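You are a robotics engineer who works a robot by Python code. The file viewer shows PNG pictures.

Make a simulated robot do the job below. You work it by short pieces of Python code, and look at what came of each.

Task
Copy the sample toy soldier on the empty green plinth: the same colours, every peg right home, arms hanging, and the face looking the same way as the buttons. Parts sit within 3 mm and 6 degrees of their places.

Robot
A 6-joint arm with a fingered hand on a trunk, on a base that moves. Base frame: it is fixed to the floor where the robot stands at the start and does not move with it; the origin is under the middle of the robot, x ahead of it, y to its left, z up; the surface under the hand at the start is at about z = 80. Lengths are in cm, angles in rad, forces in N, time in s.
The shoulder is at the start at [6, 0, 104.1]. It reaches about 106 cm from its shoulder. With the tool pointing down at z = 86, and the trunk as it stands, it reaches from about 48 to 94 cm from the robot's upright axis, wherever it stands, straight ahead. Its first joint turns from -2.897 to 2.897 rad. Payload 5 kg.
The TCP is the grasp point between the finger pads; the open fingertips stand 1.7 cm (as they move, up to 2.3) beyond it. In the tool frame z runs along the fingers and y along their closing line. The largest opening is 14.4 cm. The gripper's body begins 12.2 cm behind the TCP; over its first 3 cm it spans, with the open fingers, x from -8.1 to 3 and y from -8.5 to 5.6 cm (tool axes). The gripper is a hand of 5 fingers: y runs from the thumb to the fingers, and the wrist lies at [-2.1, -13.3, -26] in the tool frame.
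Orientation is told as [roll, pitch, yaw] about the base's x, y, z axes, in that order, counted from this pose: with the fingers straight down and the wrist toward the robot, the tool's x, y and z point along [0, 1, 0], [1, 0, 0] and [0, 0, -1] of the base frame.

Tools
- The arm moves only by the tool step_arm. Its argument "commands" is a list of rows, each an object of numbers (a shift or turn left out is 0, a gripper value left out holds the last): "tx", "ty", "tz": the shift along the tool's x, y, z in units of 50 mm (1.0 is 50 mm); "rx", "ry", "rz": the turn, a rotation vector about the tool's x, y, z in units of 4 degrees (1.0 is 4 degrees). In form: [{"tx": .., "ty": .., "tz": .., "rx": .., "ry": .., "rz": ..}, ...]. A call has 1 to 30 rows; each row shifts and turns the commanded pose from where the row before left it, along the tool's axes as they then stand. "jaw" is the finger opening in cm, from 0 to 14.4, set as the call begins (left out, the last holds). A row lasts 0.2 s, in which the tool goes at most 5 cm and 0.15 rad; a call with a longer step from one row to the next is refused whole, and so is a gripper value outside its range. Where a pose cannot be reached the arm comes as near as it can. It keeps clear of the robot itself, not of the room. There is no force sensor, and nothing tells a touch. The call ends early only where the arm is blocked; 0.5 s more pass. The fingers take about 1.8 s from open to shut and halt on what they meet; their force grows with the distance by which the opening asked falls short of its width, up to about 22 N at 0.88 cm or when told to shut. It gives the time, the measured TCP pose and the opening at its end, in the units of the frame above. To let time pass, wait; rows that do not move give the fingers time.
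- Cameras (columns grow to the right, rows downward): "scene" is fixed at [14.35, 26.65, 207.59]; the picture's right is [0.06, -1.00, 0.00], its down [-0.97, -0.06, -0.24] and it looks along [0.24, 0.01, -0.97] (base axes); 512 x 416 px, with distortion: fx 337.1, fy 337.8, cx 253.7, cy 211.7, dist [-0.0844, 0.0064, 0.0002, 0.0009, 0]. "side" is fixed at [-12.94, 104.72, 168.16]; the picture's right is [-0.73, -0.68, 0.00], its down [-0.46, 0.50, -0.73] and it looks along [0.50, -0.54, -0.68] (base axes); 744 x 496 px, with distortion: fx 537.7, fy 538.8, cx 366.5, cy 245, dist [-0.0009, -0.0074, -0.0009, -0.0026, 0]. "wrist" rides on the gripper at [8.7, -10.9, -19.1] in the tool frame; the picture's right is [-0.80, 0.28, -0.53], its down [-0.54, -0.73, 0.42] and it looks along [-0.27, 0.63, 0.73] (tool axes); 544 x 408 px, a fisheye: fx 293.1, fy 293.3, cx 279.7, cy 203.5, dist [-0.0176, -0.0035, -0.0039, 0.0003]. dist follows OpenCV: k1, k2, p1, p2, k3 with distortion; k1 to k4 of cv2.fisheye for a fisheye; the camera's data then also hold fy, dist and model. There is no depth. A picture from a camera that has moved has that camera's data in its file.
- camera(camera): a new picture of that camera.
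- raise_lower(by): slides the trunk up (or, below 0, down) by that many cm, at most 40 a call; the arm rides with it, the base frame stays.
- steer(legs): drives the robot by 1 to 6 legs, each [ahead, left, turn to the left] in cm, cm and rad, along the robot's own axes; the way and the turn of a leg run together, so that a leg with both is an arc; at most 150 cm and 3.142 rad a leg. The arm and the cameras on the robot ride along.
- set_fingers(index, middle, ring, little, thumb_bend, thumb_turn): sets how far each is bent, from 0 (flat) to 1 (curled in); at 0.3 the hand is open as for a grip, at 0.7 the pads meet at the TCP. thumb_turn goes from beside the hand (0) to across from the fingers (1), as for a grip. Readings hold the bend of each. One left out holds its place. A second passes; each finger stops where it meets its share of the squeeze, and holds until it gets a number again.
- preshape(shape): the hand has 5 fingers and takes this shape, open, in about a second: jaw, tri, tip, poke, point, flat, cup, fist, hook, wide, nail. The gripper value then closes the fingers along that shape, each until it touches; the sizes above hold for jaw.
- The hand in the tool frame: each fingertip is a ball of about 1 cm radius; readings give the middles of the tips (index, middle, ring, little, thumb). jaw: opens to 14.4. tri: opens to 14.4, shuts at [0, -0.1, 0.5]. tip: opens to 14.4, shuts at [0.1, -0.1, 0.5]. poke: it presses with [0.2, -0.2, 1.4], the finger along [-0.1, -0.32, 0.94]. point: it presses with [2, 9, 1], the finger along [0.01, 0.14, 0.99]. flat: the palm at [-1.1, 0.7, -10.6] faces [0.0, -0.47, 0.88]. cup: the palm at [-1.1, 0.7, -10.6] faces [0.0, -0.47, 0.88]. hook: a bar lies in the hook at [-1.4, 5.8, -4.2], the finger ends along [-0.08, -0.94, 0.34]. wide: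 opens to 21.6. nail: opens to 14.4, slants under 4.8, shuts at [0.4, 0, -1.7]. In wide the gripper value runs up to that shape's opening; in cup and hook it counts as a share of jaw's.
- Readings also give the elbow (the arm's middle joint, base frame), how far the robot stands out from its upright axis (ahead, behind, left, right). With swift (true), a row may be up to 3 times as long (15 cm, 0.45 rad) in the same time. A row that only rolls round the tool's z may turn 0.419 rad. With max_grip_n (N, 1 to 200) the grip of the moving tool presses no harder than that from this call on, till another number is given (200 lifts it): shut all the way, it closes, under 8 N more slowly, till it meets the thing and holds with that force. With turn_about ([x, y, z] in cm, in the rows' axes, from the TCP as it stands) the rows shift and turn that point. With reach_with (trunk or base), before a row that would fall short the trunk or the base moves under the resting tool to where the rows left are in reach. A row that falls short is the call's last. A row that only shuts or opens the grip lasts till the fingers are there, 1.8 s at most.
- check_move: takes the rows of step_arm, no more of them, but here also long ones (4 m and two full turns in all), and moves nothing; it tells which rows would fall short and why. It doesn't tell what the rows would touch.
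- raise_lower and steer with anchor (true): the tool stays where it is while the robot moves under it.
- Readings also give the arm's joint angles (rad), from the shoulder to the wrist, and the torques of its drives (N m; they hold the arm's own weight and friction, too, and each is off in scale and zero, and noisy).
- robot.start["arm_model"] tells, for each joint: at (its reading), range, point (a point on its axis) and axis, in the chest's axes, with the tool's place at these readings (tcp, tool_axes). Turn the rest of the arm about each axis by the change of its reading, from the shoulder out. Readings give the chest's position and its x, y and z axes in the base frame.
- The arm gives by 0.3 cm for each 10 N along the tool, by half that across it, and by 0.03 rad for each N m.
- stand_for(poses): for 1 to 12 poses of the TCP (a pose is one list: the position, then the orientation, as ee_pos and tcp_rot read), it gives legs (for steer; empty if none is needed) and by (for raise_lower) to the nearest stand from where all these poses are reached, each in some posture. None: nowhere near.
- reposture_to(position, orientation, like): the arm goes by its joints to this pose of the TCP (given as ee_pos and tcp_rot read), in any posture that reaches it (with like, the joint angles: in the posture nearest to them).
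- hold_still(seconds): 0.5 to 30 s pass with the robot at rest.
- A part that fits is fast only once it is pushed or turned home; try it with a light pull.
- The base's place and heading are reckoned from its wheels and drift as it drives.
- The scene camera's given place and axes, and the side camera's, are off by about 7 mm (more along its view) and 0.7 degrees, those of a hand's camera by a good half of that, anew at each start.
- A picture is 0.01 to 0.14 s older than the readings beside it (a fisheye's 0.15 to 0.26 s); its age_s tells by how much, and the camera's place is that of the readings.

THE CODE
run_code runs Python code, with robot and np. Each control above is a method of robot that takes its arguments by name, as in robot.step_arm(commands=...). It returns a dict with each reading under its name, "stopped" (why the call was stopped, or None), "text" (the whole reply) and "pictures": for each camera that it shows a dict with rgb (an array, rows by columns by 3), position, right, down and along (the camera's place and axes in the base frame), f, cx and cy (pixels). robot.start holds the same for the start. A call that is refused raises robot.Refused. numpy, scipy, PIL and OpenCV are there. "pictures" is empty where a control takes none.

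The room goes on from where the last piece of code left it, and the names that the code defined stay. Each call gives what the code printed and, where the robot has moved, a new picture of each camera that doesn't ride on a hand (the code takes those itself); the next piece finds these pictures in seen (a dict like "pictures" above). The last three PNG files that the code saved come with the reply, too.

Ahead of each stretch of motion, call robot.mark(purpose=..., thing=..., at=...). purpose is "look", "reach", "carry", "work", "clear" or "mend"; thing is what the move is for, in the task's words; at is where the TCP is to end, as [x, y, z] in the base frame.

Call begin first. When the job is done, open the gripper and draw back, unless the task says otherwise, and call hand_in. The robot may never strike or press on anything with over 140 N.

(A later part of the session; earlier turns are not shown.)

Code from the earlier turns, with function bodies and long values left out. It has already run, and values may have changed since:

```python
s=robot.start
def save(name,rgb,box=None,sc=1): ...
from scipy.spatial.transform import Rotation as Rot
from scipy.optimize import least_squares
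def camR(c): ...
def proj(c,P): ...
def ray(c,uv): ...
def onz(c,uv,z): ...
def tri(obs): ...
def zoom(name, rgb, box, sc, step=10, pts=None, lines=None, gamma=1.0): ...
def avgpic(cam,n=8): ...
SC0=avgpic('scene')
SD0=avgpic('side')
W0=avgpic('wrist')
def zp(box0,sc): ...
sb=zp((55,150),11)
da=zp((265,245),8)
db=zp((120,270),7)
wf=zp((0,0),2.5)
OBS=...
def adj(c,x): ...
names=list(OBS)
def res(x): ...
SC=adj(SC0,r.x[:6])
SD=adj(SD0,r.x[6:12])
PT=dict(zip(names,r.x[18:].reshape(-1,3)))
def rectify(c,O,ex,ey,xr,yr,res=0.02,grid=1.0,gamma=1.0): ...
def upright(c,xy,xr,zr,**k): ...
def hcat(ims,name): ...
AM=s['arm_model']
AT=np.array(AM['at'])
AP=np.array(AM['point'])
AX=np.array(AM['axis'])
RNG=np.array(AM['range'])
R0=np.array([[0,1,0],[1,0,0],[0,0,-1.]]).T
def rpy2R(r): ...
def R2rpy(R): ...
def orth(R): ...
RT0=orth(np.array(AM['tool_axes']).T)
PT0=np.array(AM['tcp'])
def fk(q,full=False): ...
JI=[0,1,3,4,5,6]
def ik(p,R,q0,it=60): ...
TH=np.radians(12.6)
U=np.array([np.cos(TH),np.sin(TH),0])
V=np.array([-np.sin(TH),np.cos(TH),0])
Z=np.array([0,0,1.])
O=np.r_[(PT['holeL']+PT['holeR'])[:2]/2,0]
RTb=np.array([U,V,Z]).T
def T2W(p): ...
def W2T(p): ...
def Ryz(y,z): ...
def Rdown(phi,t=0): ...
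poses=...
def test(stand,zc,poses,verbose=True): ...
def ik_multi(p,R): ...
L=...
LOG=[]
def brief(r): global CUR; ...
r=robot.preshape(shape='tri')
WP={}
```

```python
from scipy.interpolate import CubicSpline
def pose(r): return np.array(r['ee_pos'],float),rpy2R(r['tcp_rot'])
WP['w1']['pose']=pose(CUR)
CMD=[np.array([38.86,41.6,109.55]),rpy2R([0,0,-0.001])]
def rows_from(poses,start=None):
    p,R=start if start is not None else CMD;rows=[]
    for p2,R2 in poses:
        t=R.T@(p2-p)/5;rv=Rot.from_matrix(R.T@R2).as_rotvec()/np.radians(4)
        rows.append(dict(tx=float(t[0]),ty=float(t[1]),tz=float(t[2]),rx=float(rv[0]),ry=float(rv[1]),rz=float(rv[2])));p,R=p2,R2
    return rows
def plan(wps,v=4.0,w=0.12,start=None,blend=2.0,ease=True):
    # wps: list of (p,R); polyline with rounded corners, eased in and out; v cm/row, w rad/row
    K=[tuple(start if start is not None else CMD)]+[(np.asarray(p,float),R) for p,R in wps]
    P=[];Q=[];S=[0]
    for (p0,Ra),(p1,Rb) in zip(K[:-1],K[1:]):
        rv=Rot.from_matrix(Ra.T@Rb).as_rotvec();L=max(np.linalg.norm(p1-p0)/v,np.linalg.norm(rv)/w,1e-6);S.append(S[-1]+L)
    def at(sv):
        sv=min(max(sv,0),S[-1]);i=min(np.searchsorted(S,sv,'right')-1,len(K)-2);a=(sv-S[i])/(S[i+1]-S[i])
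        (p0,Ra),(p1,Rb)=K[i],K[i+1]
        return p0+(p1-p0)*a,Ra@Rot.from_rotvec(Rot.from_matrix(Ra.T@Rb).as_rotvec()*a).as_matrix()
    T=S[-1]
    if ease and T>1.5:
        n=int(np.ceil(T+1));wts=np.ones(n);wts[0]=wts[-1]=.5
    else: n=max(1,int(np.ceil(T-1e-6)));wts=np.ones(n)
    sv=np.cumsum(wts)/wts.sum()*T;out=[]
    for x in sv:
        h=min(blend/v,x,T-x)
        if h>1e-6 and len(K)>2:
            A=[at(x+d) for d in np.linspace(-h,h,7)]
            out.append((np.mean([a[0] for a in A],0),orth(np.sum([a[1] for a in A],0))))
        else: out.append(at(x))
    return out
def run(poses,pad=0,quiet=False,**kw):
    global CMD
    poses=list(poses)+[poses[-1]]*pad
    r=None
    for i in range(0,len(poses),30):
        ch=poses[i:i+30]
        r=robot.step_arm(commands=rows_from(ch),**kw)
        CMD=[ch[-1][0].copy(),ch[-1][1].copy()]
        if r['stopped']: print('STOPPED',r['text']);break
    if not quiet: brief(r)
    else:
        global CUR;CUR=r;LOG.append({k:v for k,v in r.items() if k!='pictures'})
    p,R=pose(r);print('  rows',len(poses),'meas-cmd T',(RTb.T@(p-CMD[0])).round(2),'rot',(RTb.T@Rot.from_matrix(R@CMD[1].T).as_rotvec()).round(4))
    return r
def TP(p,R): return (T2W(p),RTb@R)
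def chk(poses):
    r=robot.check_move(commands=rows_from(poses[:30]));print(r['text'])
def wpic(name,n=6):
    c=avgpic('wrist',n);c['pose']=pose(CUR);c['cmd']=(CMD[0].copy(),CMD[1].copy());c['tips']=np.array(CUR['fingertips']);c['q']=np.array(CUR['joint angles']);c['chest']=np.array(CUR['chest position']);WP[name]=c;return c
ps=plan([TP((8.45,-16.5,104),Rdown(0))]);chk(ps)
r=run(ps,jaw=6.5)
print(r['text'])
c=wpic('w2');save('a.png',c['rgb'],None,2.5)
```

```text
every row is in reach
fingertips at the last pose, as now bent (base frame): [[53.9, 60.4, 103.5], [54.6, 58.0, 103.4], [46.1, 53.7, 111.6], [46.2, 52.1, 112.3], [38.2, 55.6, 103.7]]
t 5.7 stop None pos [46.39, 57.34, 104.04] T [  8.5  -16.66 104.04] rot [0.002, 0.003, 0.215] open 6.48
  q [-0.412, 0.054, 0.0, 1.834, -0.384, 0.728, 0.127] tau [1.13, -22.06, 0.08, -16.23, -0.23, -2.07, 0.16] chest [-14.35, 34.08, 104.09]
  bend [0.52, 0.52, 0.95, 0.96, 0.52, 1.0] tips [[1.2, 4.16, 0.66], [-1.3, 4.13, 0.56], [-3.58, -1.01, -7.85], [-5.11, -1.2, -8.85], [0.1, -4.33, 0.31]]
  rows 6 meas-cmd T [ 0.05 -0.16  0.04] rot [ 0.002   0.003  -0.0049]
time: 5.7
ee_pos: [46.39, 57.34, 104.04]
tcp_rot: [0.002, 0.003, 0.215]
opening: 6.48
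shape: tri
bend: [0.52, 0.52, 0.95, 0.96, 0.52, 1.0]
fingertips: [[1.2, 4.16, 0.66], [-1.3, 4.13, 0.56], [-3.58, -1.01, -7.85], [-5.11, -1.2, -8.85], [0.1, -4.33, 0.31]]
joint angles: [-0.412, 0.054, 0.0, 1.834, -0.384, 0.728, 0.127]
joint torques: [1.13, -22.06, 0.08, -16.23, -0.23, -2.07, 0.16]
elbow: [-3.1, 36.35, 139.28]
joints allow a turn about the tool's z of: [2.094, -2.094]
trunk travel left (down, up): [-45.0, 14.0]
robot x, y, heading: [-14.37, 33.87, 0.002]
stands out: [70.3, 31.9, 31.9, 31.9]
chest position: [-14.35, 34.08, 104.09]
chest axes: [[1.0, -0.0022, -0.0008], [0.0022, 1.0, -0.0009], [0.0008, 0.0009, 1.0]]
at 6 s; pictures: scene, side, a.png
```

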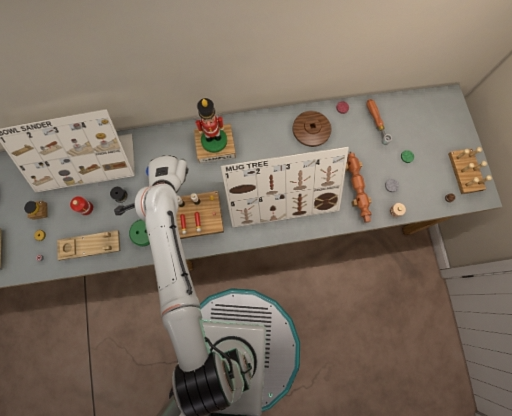

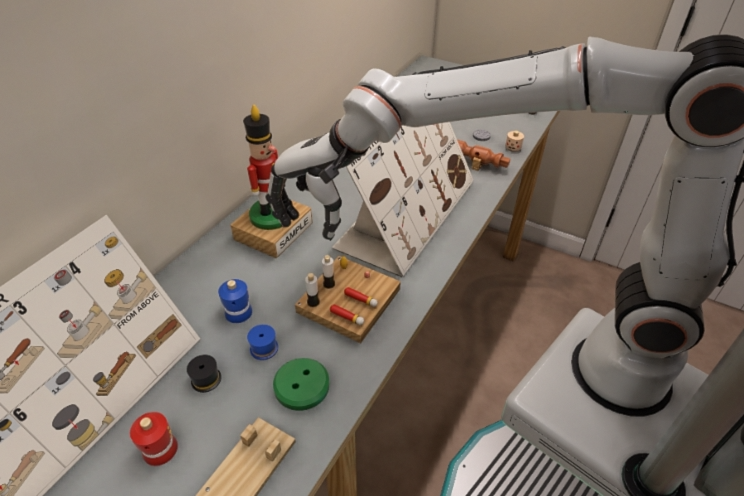

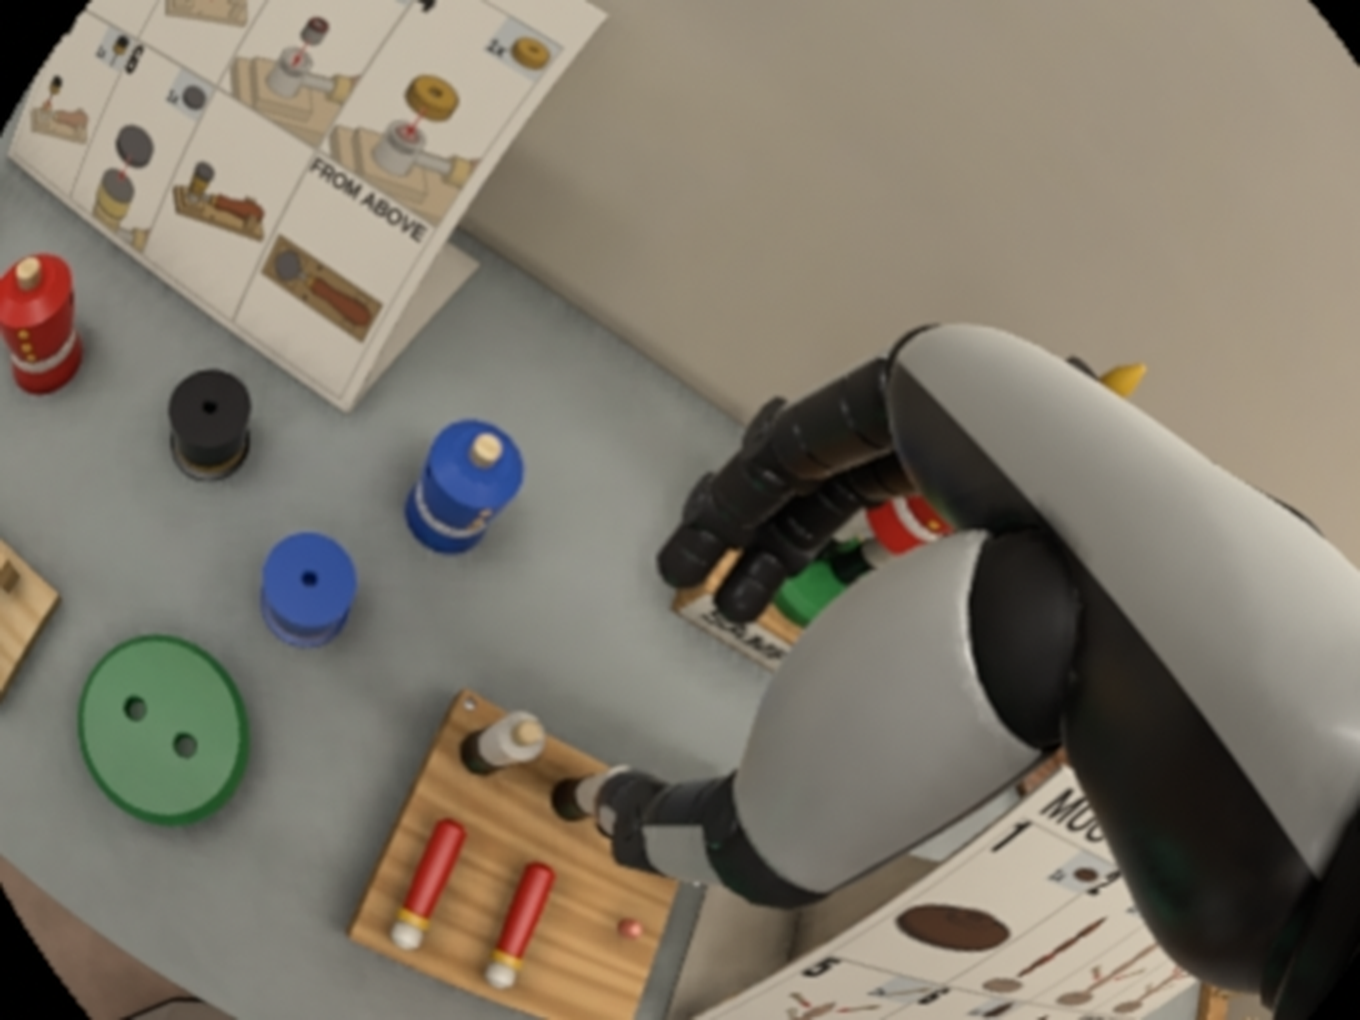

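```python
r=robot.raise_lower(by=-8);brief(r);CMD[0]=CMD[0]-[0,0,8]
c=wpic('w3');save('a.png',c['rgb'],None,2.5)
zoom('b.png',WP['w1']['rgb'],(0,100,220,330),6)
zoom('c.png',WP['w2']['rgb'],(0,90,270,408),5)
```

```text
t 7.3 stop None pos [46.26, 57.26, 96.08] T [  8.36 -16.71  96.08] rot [0.002, 0.003, 0.213] open 6.48
  q [-0.41, 0.052, 0.0, 1.84, -0.382, 0.724, 0.127] tau [0.58, -21.36, 0.12, -16.37, -0.32, -2.25, 0.23] chest [-14.38, 34.08, 96.18]
  bend [0.52, 0.52, 0.95, 0.96, 0.52, 1.0] tips [[1.2, 4.16, 0.66], [-1.3, 4.13, 0.56], [-3.58, -1.01, -7.85], [-5.11, -1.2, -8.85], [0.1, -4.33, 0.31]]
at 7 s; pictures: scene, side, a.png, b.png, c.png
```

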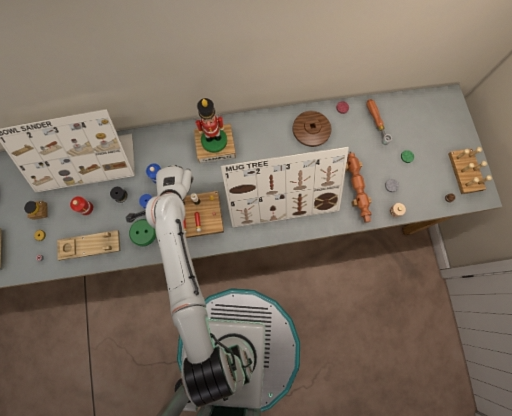

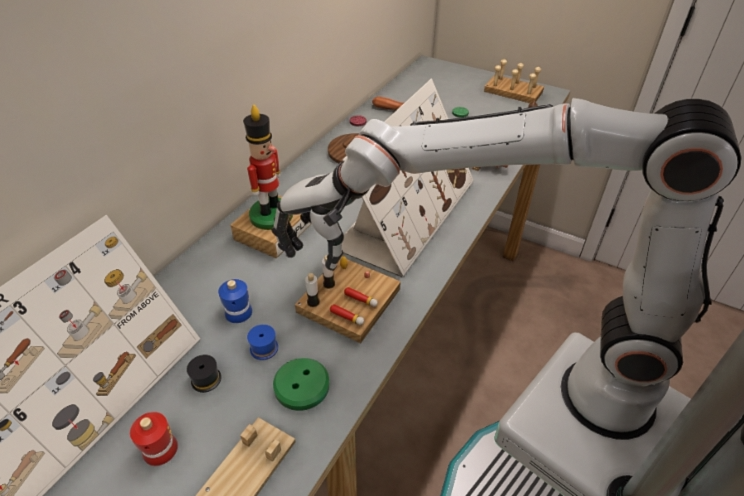

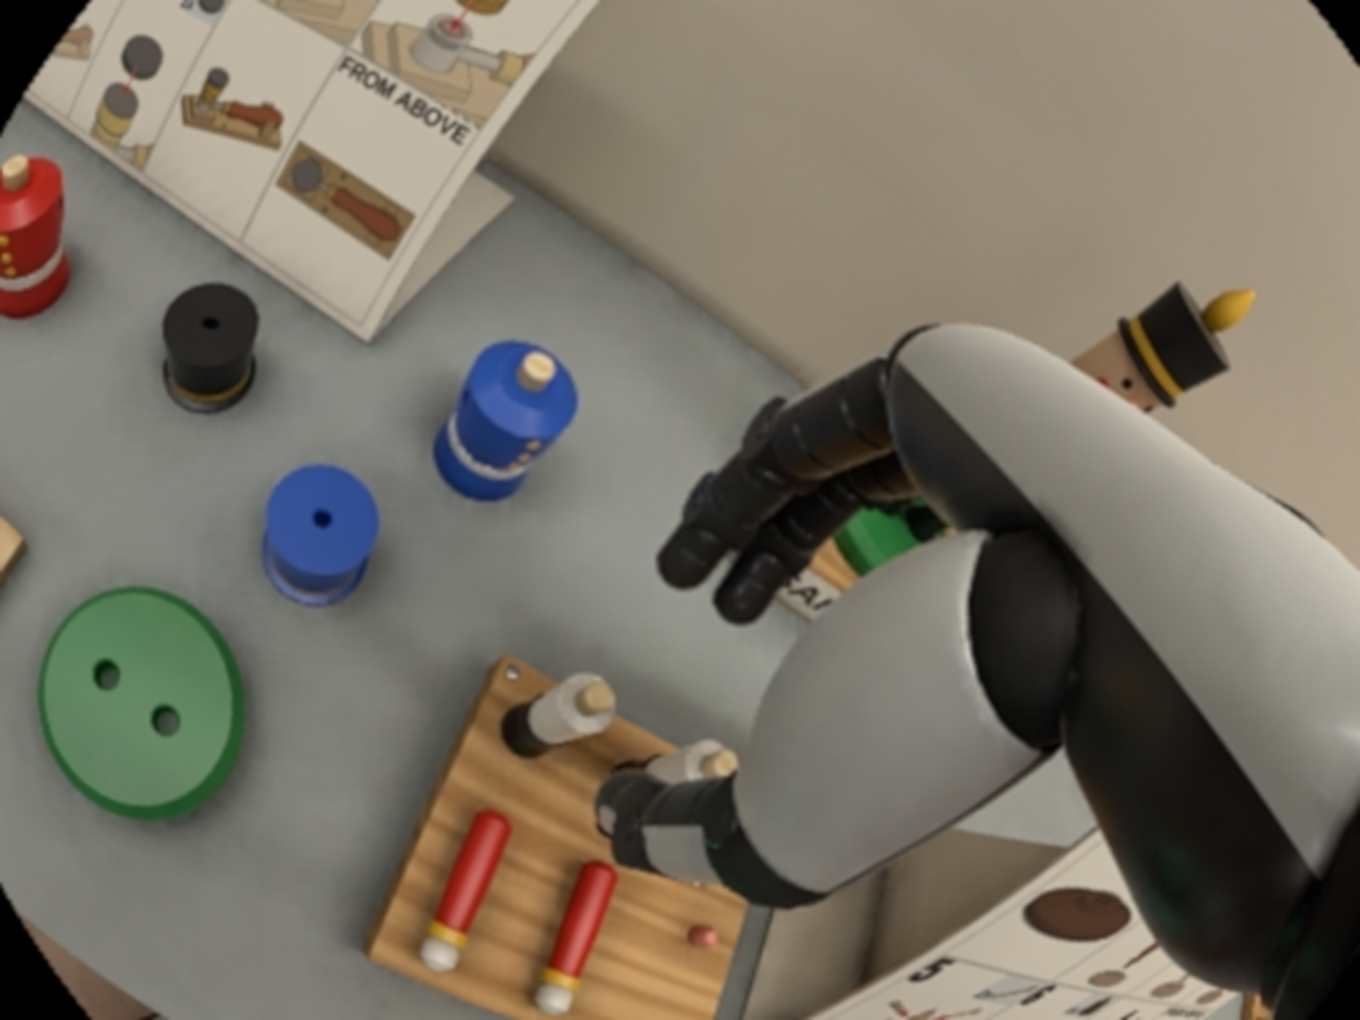

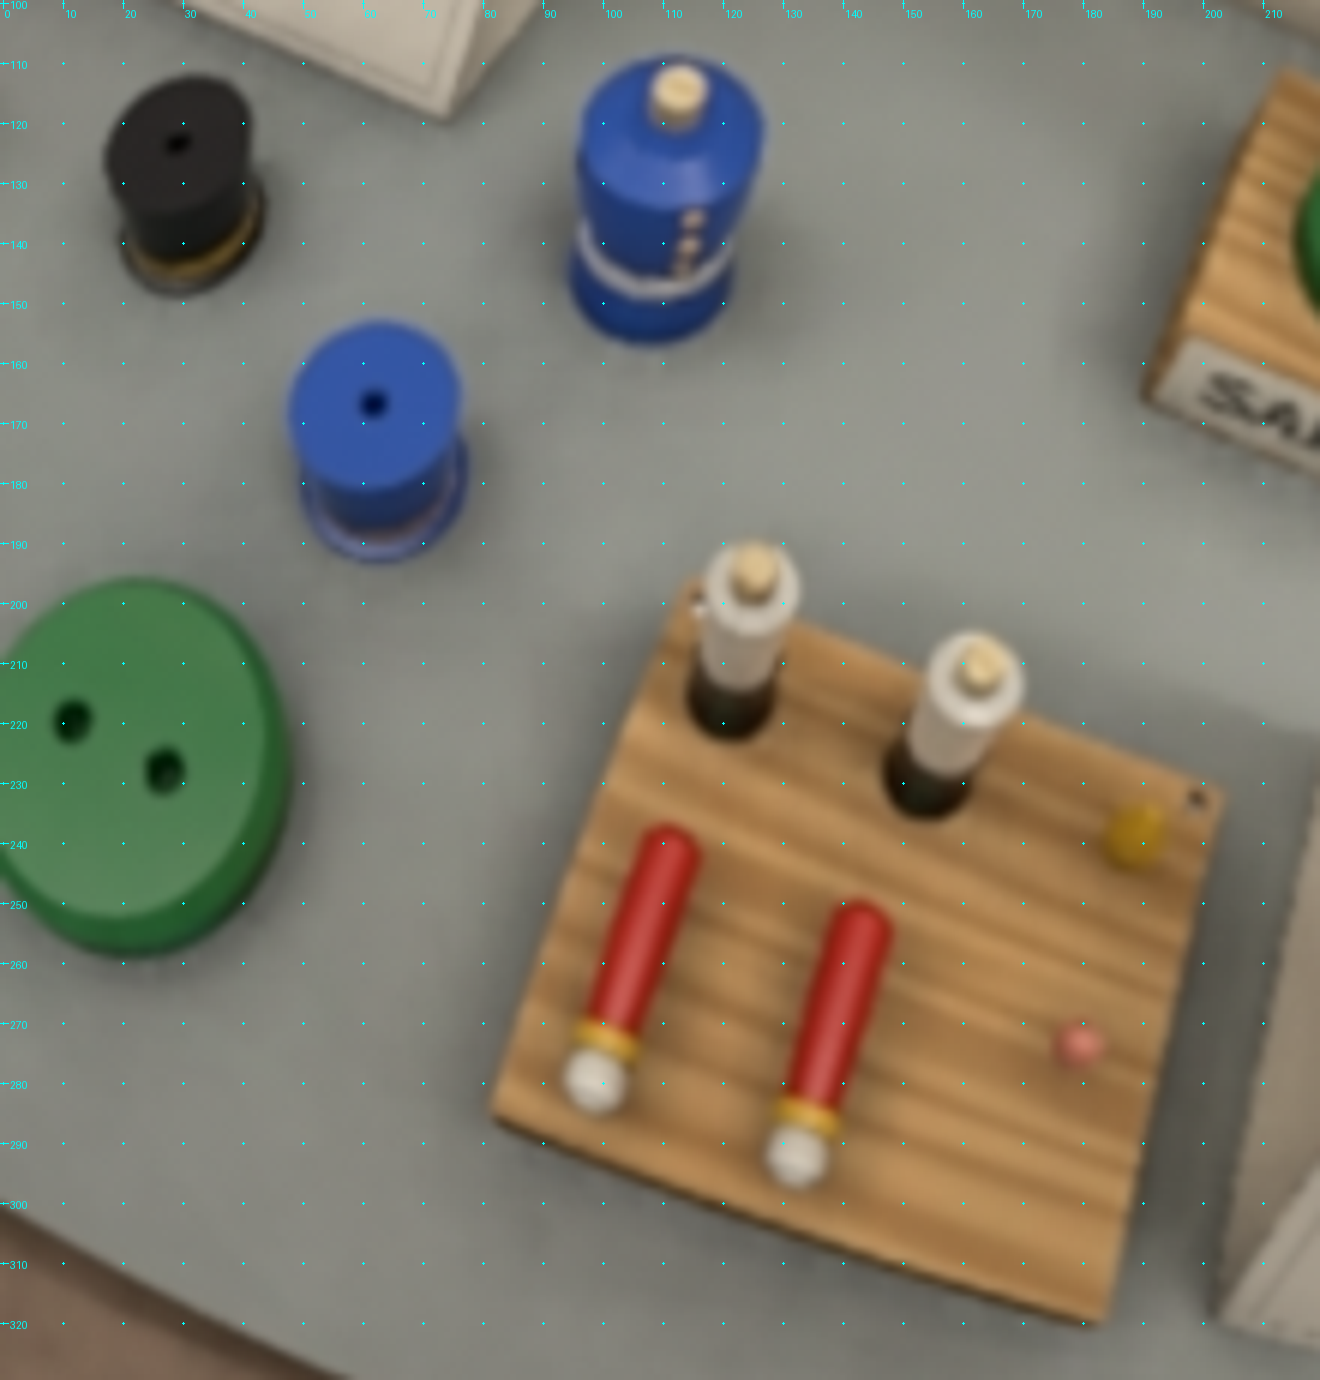

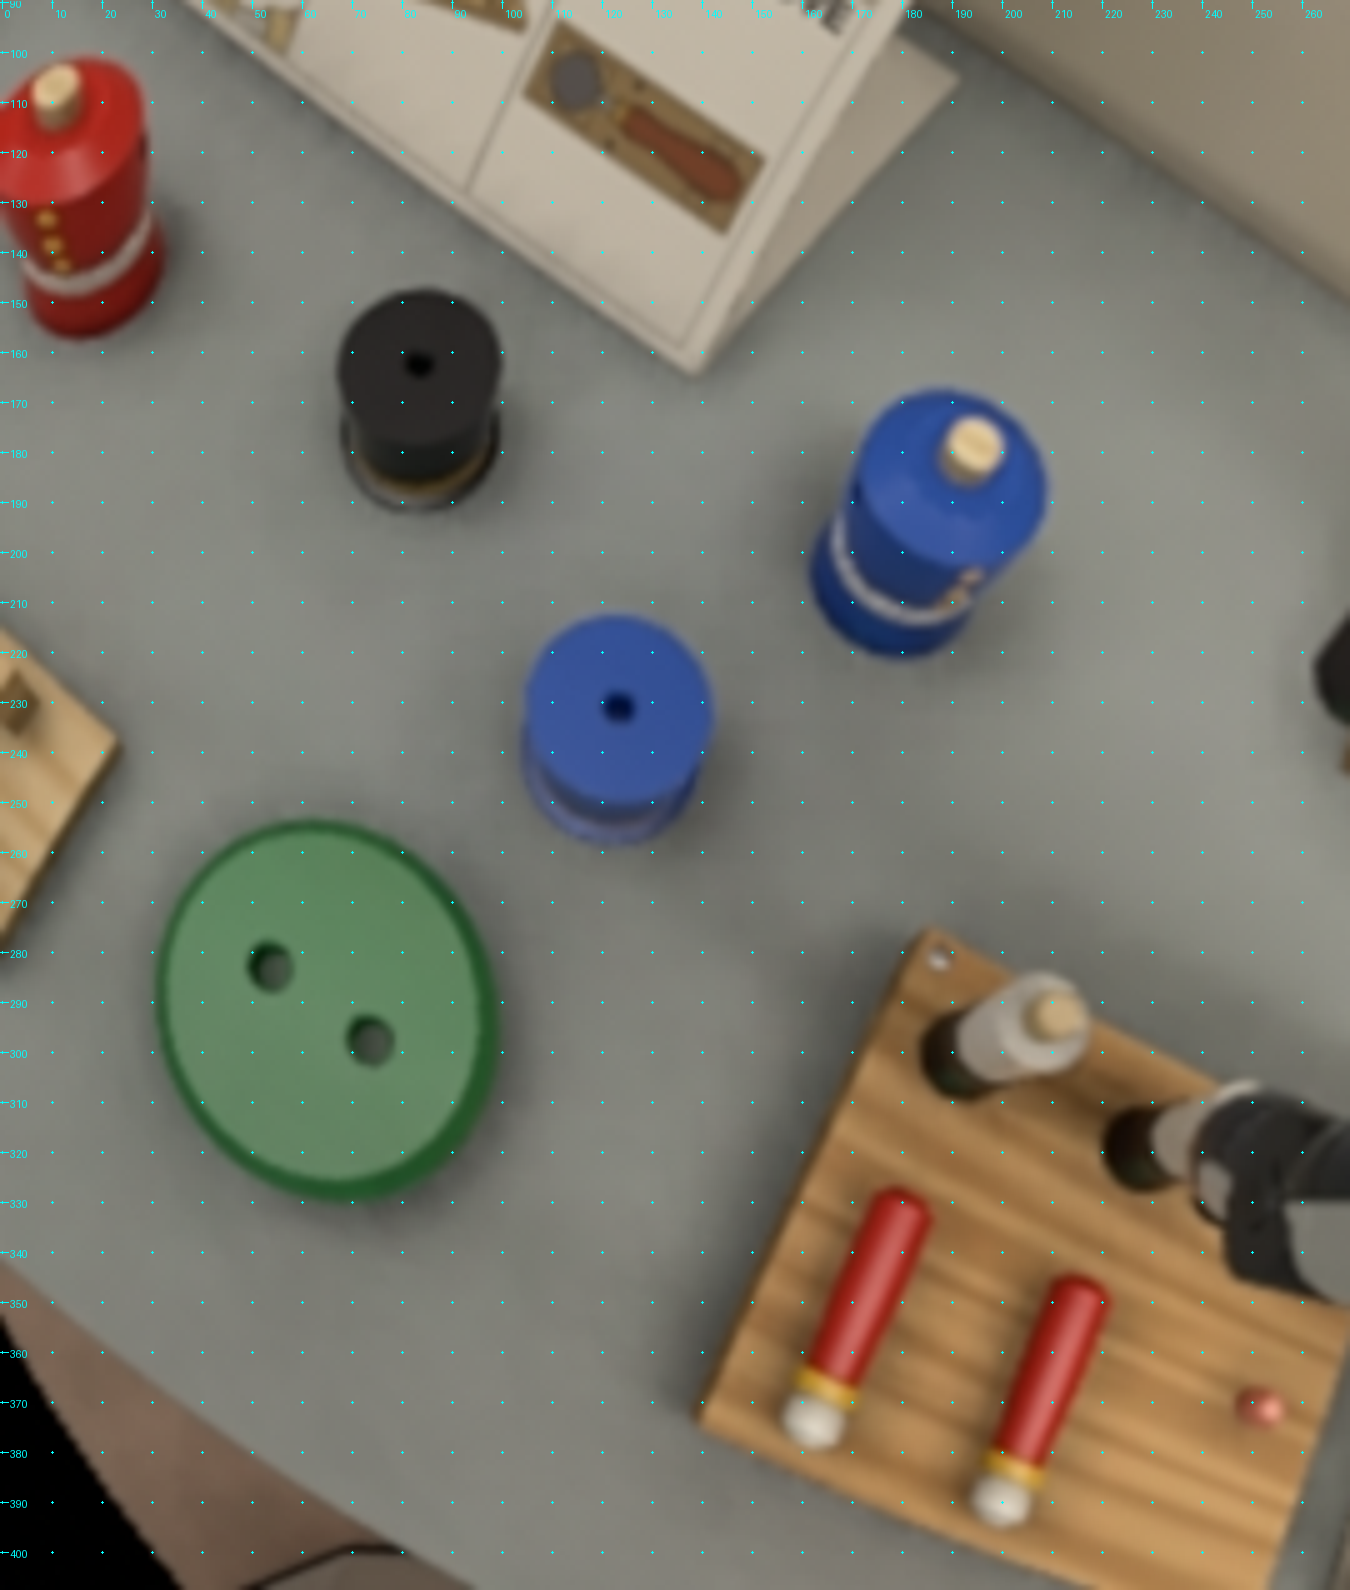

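```python
zoom('a.png',WP['w3']['rgb'],(0,50,240,340),5)
zoom('b.png',WP['w3']['rgb'],(140,190,320,408),7)
zoom('c.png',WP['w1']['rgb'],(185,30,340,200),8)
```

```text
at 7 s; pictures: a.png, b.png, c.png
```

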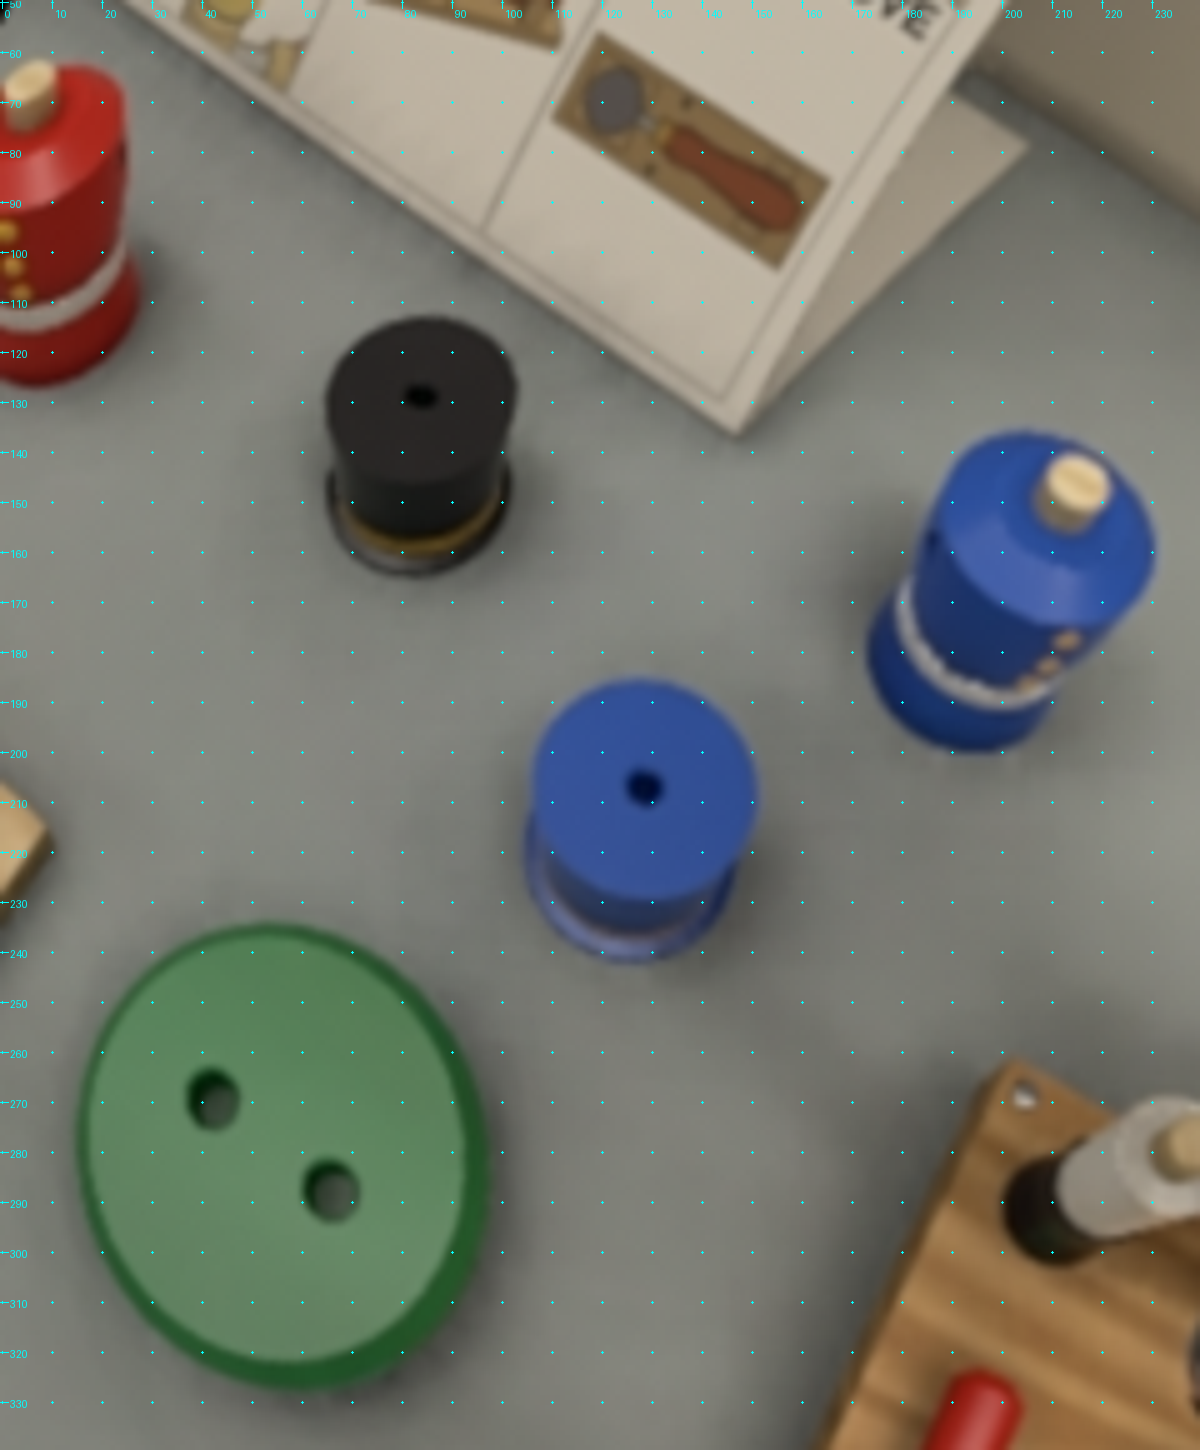

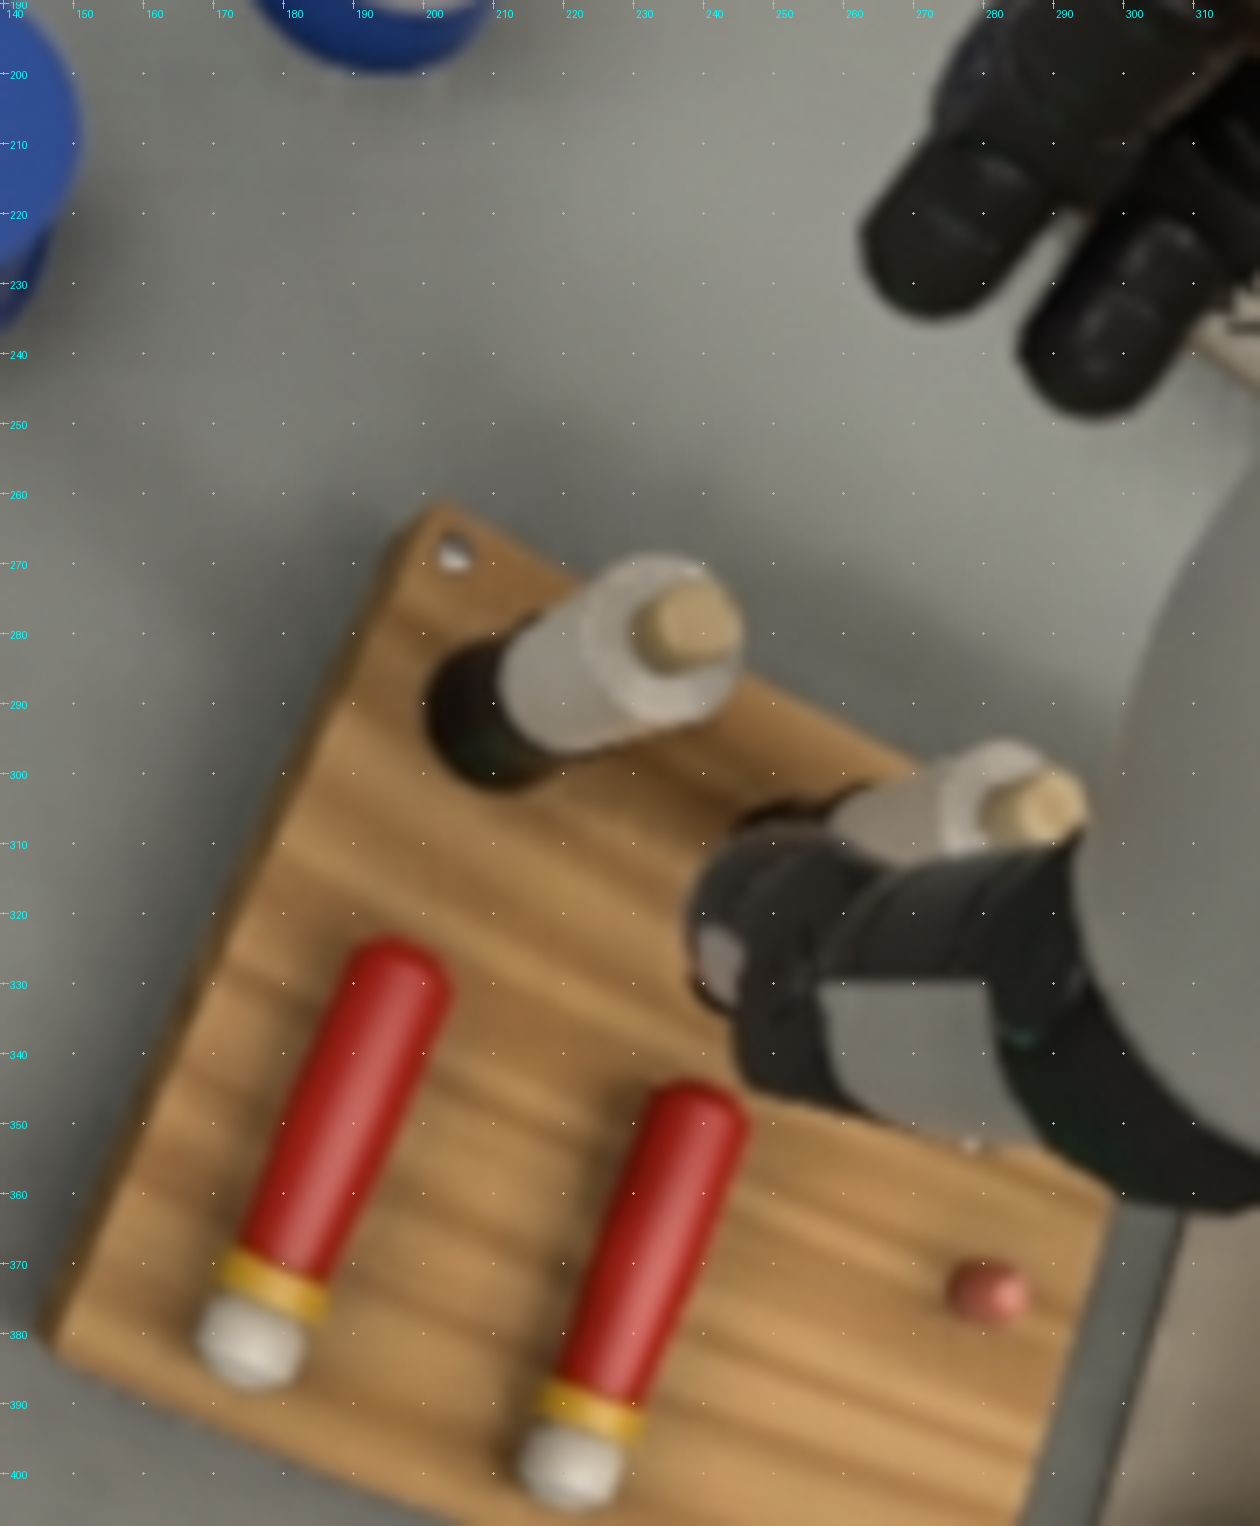

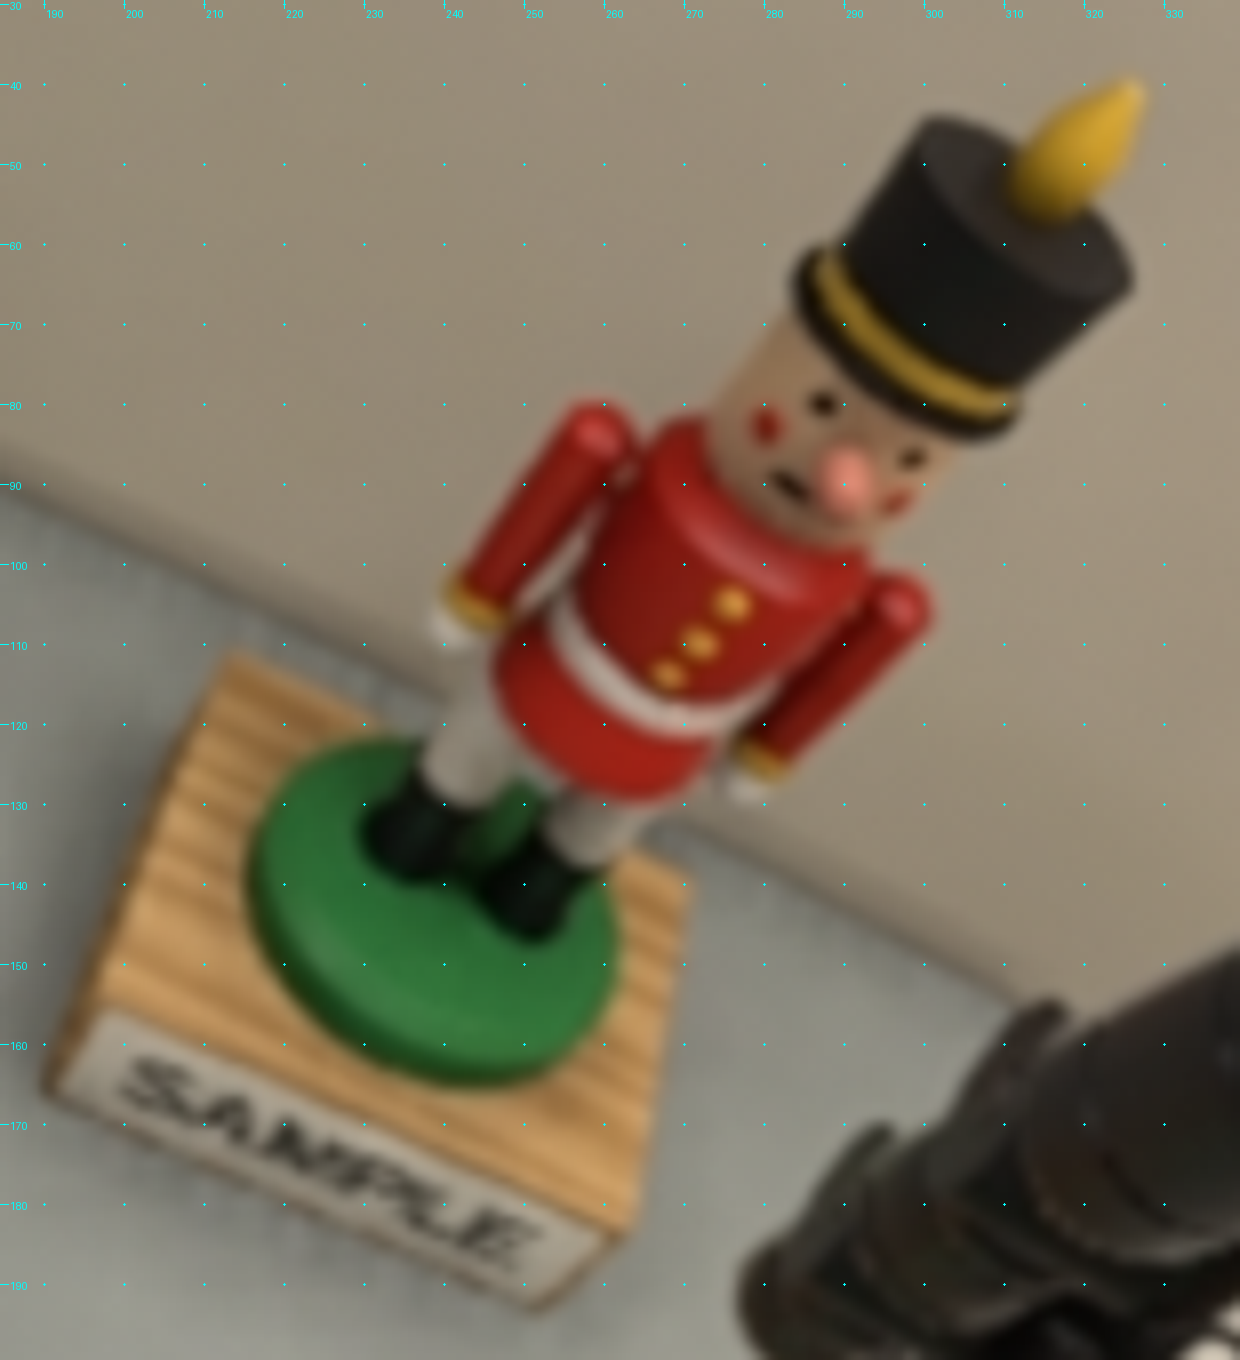

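```python
W0['pose']=(np.array(s['ee_pos']),rpy2R(s['tcp_rot']));WP['w0']=W0
hp=[];hR=[]
for k,c in WP.items():
    p,R=c['pose'];hp.append(R.T@(c['position']-p));hR.append(R.T@camR(c).T);print(k,hp[-1].round(3),Rot.from_matrix(hR[-1]@hR[0].T).as_rotvec().round(4))
HP=np.mean(hp,0);HR=orth(np.sum(hR,0))
a1=zp((0,100),6);a2=zp((0,90),5);a3=zp((0,50),5);b3=zp((140,190),7);b1=zp((185,30),8)
def add(n,v,uv): 
    OBS.setdefault(n,[]);OBS[n]=[o for o in OBS[n] if o[0]!=v]+[(v,tuple(uv))]
for n,uv in dict(holeL=(72,721),holeR=(165,771),leg1top=(757,566),leg2top=(984,660),ball1=(595,1081),ball2=(797,1156),nose=(1079,1045),plume=(1134,836),screwR=(1197,800),bluehat=(374,404),blackhat=(178,144),bluepeg=(680,87),card1br=(446,121)).items(): add(n,'w1',a1(*uv))
for n,uv in dict(sbtn1=(734,603),sbtn2=(701,644),sbtn3=(668,677),snose=(846,477),splume=(1075,158),sblockBL=(231,650),sblockBR=(694,874)).items(): add(n,'w1',b1(*uv))
for n,uv in dict(holeL=(270,967),holeR=(370,1040),leg1top=(1061,1014),ball1=(814,1419),ball2=(1001,1498),nose=(1261,1408),bluehat=(619,707),blackhat=(419,364),bluepeg=(975,444),card1br=(695,376),redpeg=(57,87),screwL=(939,957),c1foot=(961,78),rb1=(47,219),rb2=(54,244),rb3=(62,265),bb1=(971,577)).items(): add(n,'w2',a2(*uv))
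for n,uv in dict(holeL=(213,1100),holeR=(331,1191),bluehat=(644,787),blackhat=(421,396),bluepeg=(1078,482),card1br=(737,436),redpeg=(31,81),c1foot=(1030,145),rb1=(6,231),rb2=(13,266),rb3=(21,293),bb1=(1067,640)).items(): add(n,'w3',a3(*uv))
for n,uv in dict(leg1top=(699,620),leg2top=(1053,805),ball1=(251,1339),ball2=(572,1461),nose=(989,1293),screwL=(455,552)).items(): add(n,'w3',b3(*uv))
add('screwL','sd',da(274,468));add('bb1','w1',a1(694,218));add('rb1','sd',db(339,1102));add('rb1','sc',sb(311,643))
add('headpeg','w1',wf(1079,903));add('greydisc','w1',wf(1051,823))
TIPS=[('w3',0,b3(934,247)),('w3',1,b3(1093,347))]
SIG={'nose':.8,'plume':1,'snose':.8,'splume':.8,'card1br':.6,'sblockBL':.8,'sblockBR':.8,'sblockFL':1,'sblockFR':1,'card2tl':.8,'c1foot':.6,'ball1':.5,'ball2':.5,'greydisc':.6,'headpeg':.5}
def wcam(c,he,dx=np.zeros(6),pose_=None):
    p,R=pose_ if pose_ is not None else c['pose']
    R=Rot.from_rotvec(dx[3:]).as_matrix()@R;p=p+dx[:3]
    Rc=R@Rot.from_rotvec(he[3:]).as_matrix()@HR
    d=dict(c);d['position']=p+R@(HP+he[:3]);d['right'],d['down'],d['along']=Rc.T;d['tp']=p;d['tR']=R
    return d
def drift(c,d):
    R=Rot.from_rotvec([0,0,d[2]]).as_matrix();c=dict(c);c['position']=R@c['position']+[d[0],d[1],0]
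    for k in('right','down','along'): c[k]=R@c[k]
    return c
from scipy.sparse import lil_matrix
def BA(tipsig=1.5,verbose=True):
    global SC,SD,HE,CAM,PT,DR
    names=[n for n in OBS if len(OBS[n])>1]
    wv=sorted({v for n in names for v,_ in OBS[n] if v not in('sc','sd')})
    def cams(x):
        C={'sc':drift(adj(SC0,x[0:6]),x[18:21]),'sd':drift(adj(SD0,x[6:12]),x[18:21])}
        for i,v in enumerate(wv):
            C[v]=wcam(WP[v],x[12:18],x[21+6*i:27+6*i])
            if v=='w0': C[v]=drift(C[v],x[18:21])
        return C
    n0=21+6*len(wv);C=cams(np.zeros(n0))
    P0=np.array([PT[n] if n in PT else tri([(C[v],np.array(uv)) for v,uv in OBS[n]])[0] for n in names])
    byv={v:[(i,uv,SIG.get(n,.3)) for i,n in enumerate(names) for vv,uv in OBS[n] if vv==v] for v in C}
    byv={v:(np.array([a[0] for a in L]),np.array([a[1] for a in L]),np.array([a[2] for a in L])) for v,L in byv.items()}
    def res(x):
        C=cams(x);P=x[n0:].reshape(-1,3);r=[]
        for v,(I,uv,sg) in byv.items(): r.append(((proj(C[v],P[I])-uv)/sg[:,None]).ravel())
        for v,i,uv in TIPS:
            c=wcam(WP[v],x[12:18]);r.append((proj(c,c['tp']+c['tR']@WP[v]['tips'][i])[0]-uv)/tipsig)
        r+=[x[0:3]/.5,x[3:6]/.008,x[6:9]/.5,x[9:12]/.008,x[12:15]/.25,x[15:18]/.005,x[18:20]/1.,x[20:21]/.01]
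        d=x[21:n0].reshape(-1,6);r+=[(d[:,:3]/.05).ravel(),(d[:,3:]/.0012).ravel()]
        return np.concatenate(r)
    r=least_squares(res,np.r_[np.zeros(n0),P0.ravel()],loss='soft_l1',f_scale=2,x_scale='jac')
    x=r.x;CAM=cams(x);SC,SD=CAM['sc'],CAM['sd'];HE=x[12:18];DR=x[18:21];PT.update(dict(zip(names,x[n0:].reshape(-1,3))))
    cov=np.linalg.inv(r.jac.T@r.jac);sd=np.sqrt(np.diag(cov))
    print('cost',r.cost,len(r.fun),len(x));print(x[:18].reshape(3,6).round(4),'drift',x[18:21].round(4));print('HE sd',sd[12:18].round(4))
    if verbose:
        for i,v in enumerate(wv):print(v,x[21+6*i:27+6*i].round(4))
        for i,n in enumerate(names): print(n,W2T(PT[n]).round(2),sd[n0+3*i:n0+3*i+3].round(2),' '.join('%s:%.1f,%.1f'%(v,*(proj(CAM[v],PT[n])[0]-uv)) for v,uv in OBS[n]))
        for v,i,uv in TIPS:
            c=wcam(WP[v],HE);print('tip',v,i,(proj(c,c['tp']+c['tR']@WP[v]['tips'][i])[0]-uv).round(1))
BA()
```

```text
w1 [  8.839 -10.696 -19.198] [0. 0. 0.]
w2 [  8.646 -10.696 -19.031] [ 0.0008  0.0004 -0.0015]
w3 [  8.694 -10.749 -19.07 ] [ 0.0023  0.0002 -0.0024]
w0 [  8.92  -10.752 -19.202] [ 0.0029 -0.      0.0008]
cost 22.899985944356633 325 168
[[ 2.700e-02  4.489e-01  2.299e-01 -4.000e-04  3.400e-03  1.000e-03]
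 [ 1.136e-01 -5.591e-01  6.740e-02 -2.200e-03 -3.200e-03  1.800e-03]
 [-3.840e-02  2.858e-01 -2.600e-02 -3.000e-04 -6.000e-03 -3.000e-04]] drift [-0.0816  0.6944  0.0013]
HE sd [0.1311 0.1637 0.1942 0.0028 0.0025 0.0027]
w0 [-0.0016  0.0024 -0.0181  0.0006  0.0001 -0.0001]
w1 [-0.0194 -0.0248  0.035  -0.0001  0.0002 -0.0005]
w2 [-0.0324  0.0036 -0.0483 -0.0005  0.0003 -0.0002]
w3 [ 0.0579  0.0192  0.0262 -0.0002 -0.0006  0.0008]
holeL [7.000e-02 2.020e+00 8.227e+01] [0.19 0.12 0.3 ] sc:0.2,0.2 sd:-0.1,-0.0 w1:-0.0,0.1 w2:0.1,-0.0 w3:-0.1,-0.1
holeR [ 8.000e-02 -1.410e+00  8.233e+01] [0.19 0.11 0.3 ] sc:0.1,0.0 sd:-0.0,0.0 w1:-0.1,-0.0 w2:0.0,0.1 w3:0.0,-0.1
leg1top [  8.54 -16.06  90.87] [0.21 0.11 0.28] sc:-0.2,-0.2 sd:0.1,-0.1 w1:0.2,0.1 w2:-0.4,-0.1 w3:0.2,0.0
leg2top [  8.56 -22.01  90.94] [0.21 0.13 0.28] sc:-0.4,-0.5 sd:0.2,-0.0 w1:0.1,-0.0 w3:-0.1,0.1
ball1 [ -2.84 -16.1   83.76] [0.19 0.12 0.32] sc:0.1,0.0 sd:0.1,0.0 w1:-0.1,-0.1 w2:-0.1,-0.0 w3:0.1,-0.0
ball2 [ -2.8  -21.59  83.77] [0.19 0.14 0.32] sc:0.2,-0.2 sd:-0.0,0.1 w1:-0.1,-0.0 w2:-0.0,-0.0 w3:0.0,0.1
nose [  2.55 -28.08  83.5 ] [0.23 0.18 0.38] sc:-0.0,-0.0 sd:0.1,-0.1 w1:-0.1,0.3 w2:-0.1,-0.1 w3:0.1,-0.2
plume [  8.58 -27.98  84.31] [0.33 0.21 0.53] sc:-0.0,0.4 sd:-0.2,-0.0 w1:0.1,0.0
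screwR [ 10.97 -29.79  82.83] [0.24 0.15 0.33] sc:-0.2,-0.1 sd:-0.1,0.0 w1:0.1,0.1
bluehat [11.56 -2.84 84.29] [0.22 0.11 0.3 ] sc:0.1,0.2 sd:0.0,0.1 w1:-0.1,-0.0 w2:0.0,0.1 w3:0.1,-0.1
blackhat [16.53  8.43 84.27] [0.23 0.13 0.3 ] sc:0.1,-0.0 sd:0.0,0.1 w1:-0.0,-0.4 w2:0.1,0.1 w3:-0.1,0.1
bluepeg [22.02 -7.42 89.28] [0.25 0.12 0.29] sc:0.0,0.0 sd:0.1,0.2 w1:-0.0,0.0 w2:0.1,0.0 w3:0.0,-0.1
redpeg [13.69 22.79 89.16] [0.23 0.16 0.29] sc:0.1,-0.2 sd:-0.2,-0.2 w2:0.0,-0.1 w3:-0.2,0.3
card1br [23.9   2.06 80.59] [0.28 0.15 0.36] sc:-0.1,-0.1 sd:-0.2,-0.1 w1:0.1,-0.1 w2:0.0,0.4 w3:-0.1,-0.1
reddisc [ 40.94 -87.63  81.02] [0.46 0.37 0.43] sc:0.0,0.1 sd:-0.0,-0.0
greendisc [  15.05 -109.44   81.01] [0.45 0.47 0.45] sc:-0.0,-0.1 sd:0.1,0.0
greydisc [  3.86 -99.76  80.81] [0.41 0.51 0.5 ] sc:0.1,0.1 sd:-0.2,0.1 w1:0.2,0.1
sq [ 32.87 -72.43  83.64] [0.38 0.27 0.36] sc:-0.1,0.1 sd:-0.1,-0.0 w0:0.0,0.0
headpeg [ -6.84 -98.25  85.53] [0.34 0.43 0.42] sc:0.0,-0.1 sd:-0.1,0.3 w0:-0.0,0.0 w1:0.3,0.1
p1 [  11.11 -130.13   88.49] [0.51 0.59 0.47] sc:-0.0,-0.1 sd:0.1,0.0
p2 [  11.07 -135.62   88.62] [0.53 0.63 0.49] sc:0.1,0.2 sd:-0.2,-0.1
p3 [   5.04 -130.03   88.66] [0.48 0.59 0.46] sc:-0.0,0.0 sd:0.2,-0.2 w0:-0.2,-0.1
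p4 [   5.08 -135.72   88.59] [0.51 0.64 0.49] sc:-0.0,-0.0 sd:0.0,0.0
p5 [  -0.95 -130.2    88.56] [0.46 0.59 0.45] sc:0.0,-0.0 sd:-0.0,-0.1 w0:-0.1,0.1
p6 [  -0.98 -135.66   88.64] [0.48 0.63 0.47] sc:0.0,0.1 sd:-0.2,0.0 w0:0.1,0.1
sbtn1 [ 28.71 -31.93 101.05] [0.28 0.16 0.26] sc:0.1,-0.0 sd:0.0,0.0 w0:0.0,-0.1 w1:-0.0,0.1
sbtn2 [ 28.73 -31.94  99.71] [0.28 0.16 0.27] sd:0.1,-0.1 w0:0.0,0.1 w1:-0.1,-0.1
sbtn3 [ 28.93 -31.94  98.38] [0.28 0.16 0.27] sd:0.1,0.2 w0:-0.0,0.1 w1:0.1,-0.2
snose [ 28.49 -31.94 105.22] [0.31 0.18 0.28] sc:-0.1,0.1 sd:-0.5,-0.5 w0:-0.1,0.1 w1:-0.0,0.4
splume [ 31.69 -32.02 112.54] [0.38 0.19 0.28] sc:-0.0,-0.0 sd:0.0,0.1 w1:0.1,-0.0
sblockBR [ 38.01 -39.32  85.34] [0.44 0.23 0.45] sc:-0.3,-0.3 w0:0.1,-0.3 w1:-0.0,0.6
sblockFL [ 24.84 -24.67  85.2 ] [0.51 0.31 0.6 ] sc:0.3,0.7 sd:-0.4,-0.2
sblockFR [ 25.21 -39.5   84.83] [0.51 0.36 0.61] sc:0.0,0.0 sd:-0.0,-0.0
sblockBL [ 38.07 -24.48  85.03] [0.44 0.2  0.45] sc:-0.2,-0.1 sd:-0.0,-0.1 w1:-0.0,0.2
card2tl [ 11.9  -34.04 106.89] [0.34 0.26 0.36] sc:-0.1,-0.2 sd:0.2,0.1
screwL [ 10.8  -14.18  82.87] [0.23 0.12 0.34] w2:0.0,0.1 w3:0.0,-0.3 sd:0.3,0.1
c1foot [43.29  2.21 80.33] [1.27 0.61 1.18] w2:0.1,0.1 w3:-0.1,-0.1
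rb1 [11.38 20.92 86.7 ] [0.22 0.15 0.29] w2:0.0,0.1 w3:0.1,-0.0 sd:-0.1,-0.1 sc:-0.2,0.5
rb2 [11.58 21.34 84.93] [0.24 0.43 0.53] w2:-0.0,0.0 w3:0.0,-0.0
rb3 [11.64 21.26 83.86] [0.24 0.44 0.55] w2:0.0,-0.0 w3:-0.0,0.0
bb1 [19.83 -9.38 86.78] [0.27 0.12 0.35] w2:-0.0,-0.1 w3:0.1,-0.1 w1:-0.1,0.3
tip w3 0 [ 0.1 -0.4]
tip w3 1 [ 0.1 -0.3]
at 7 s; pictures: none, as the robot has not moved
```

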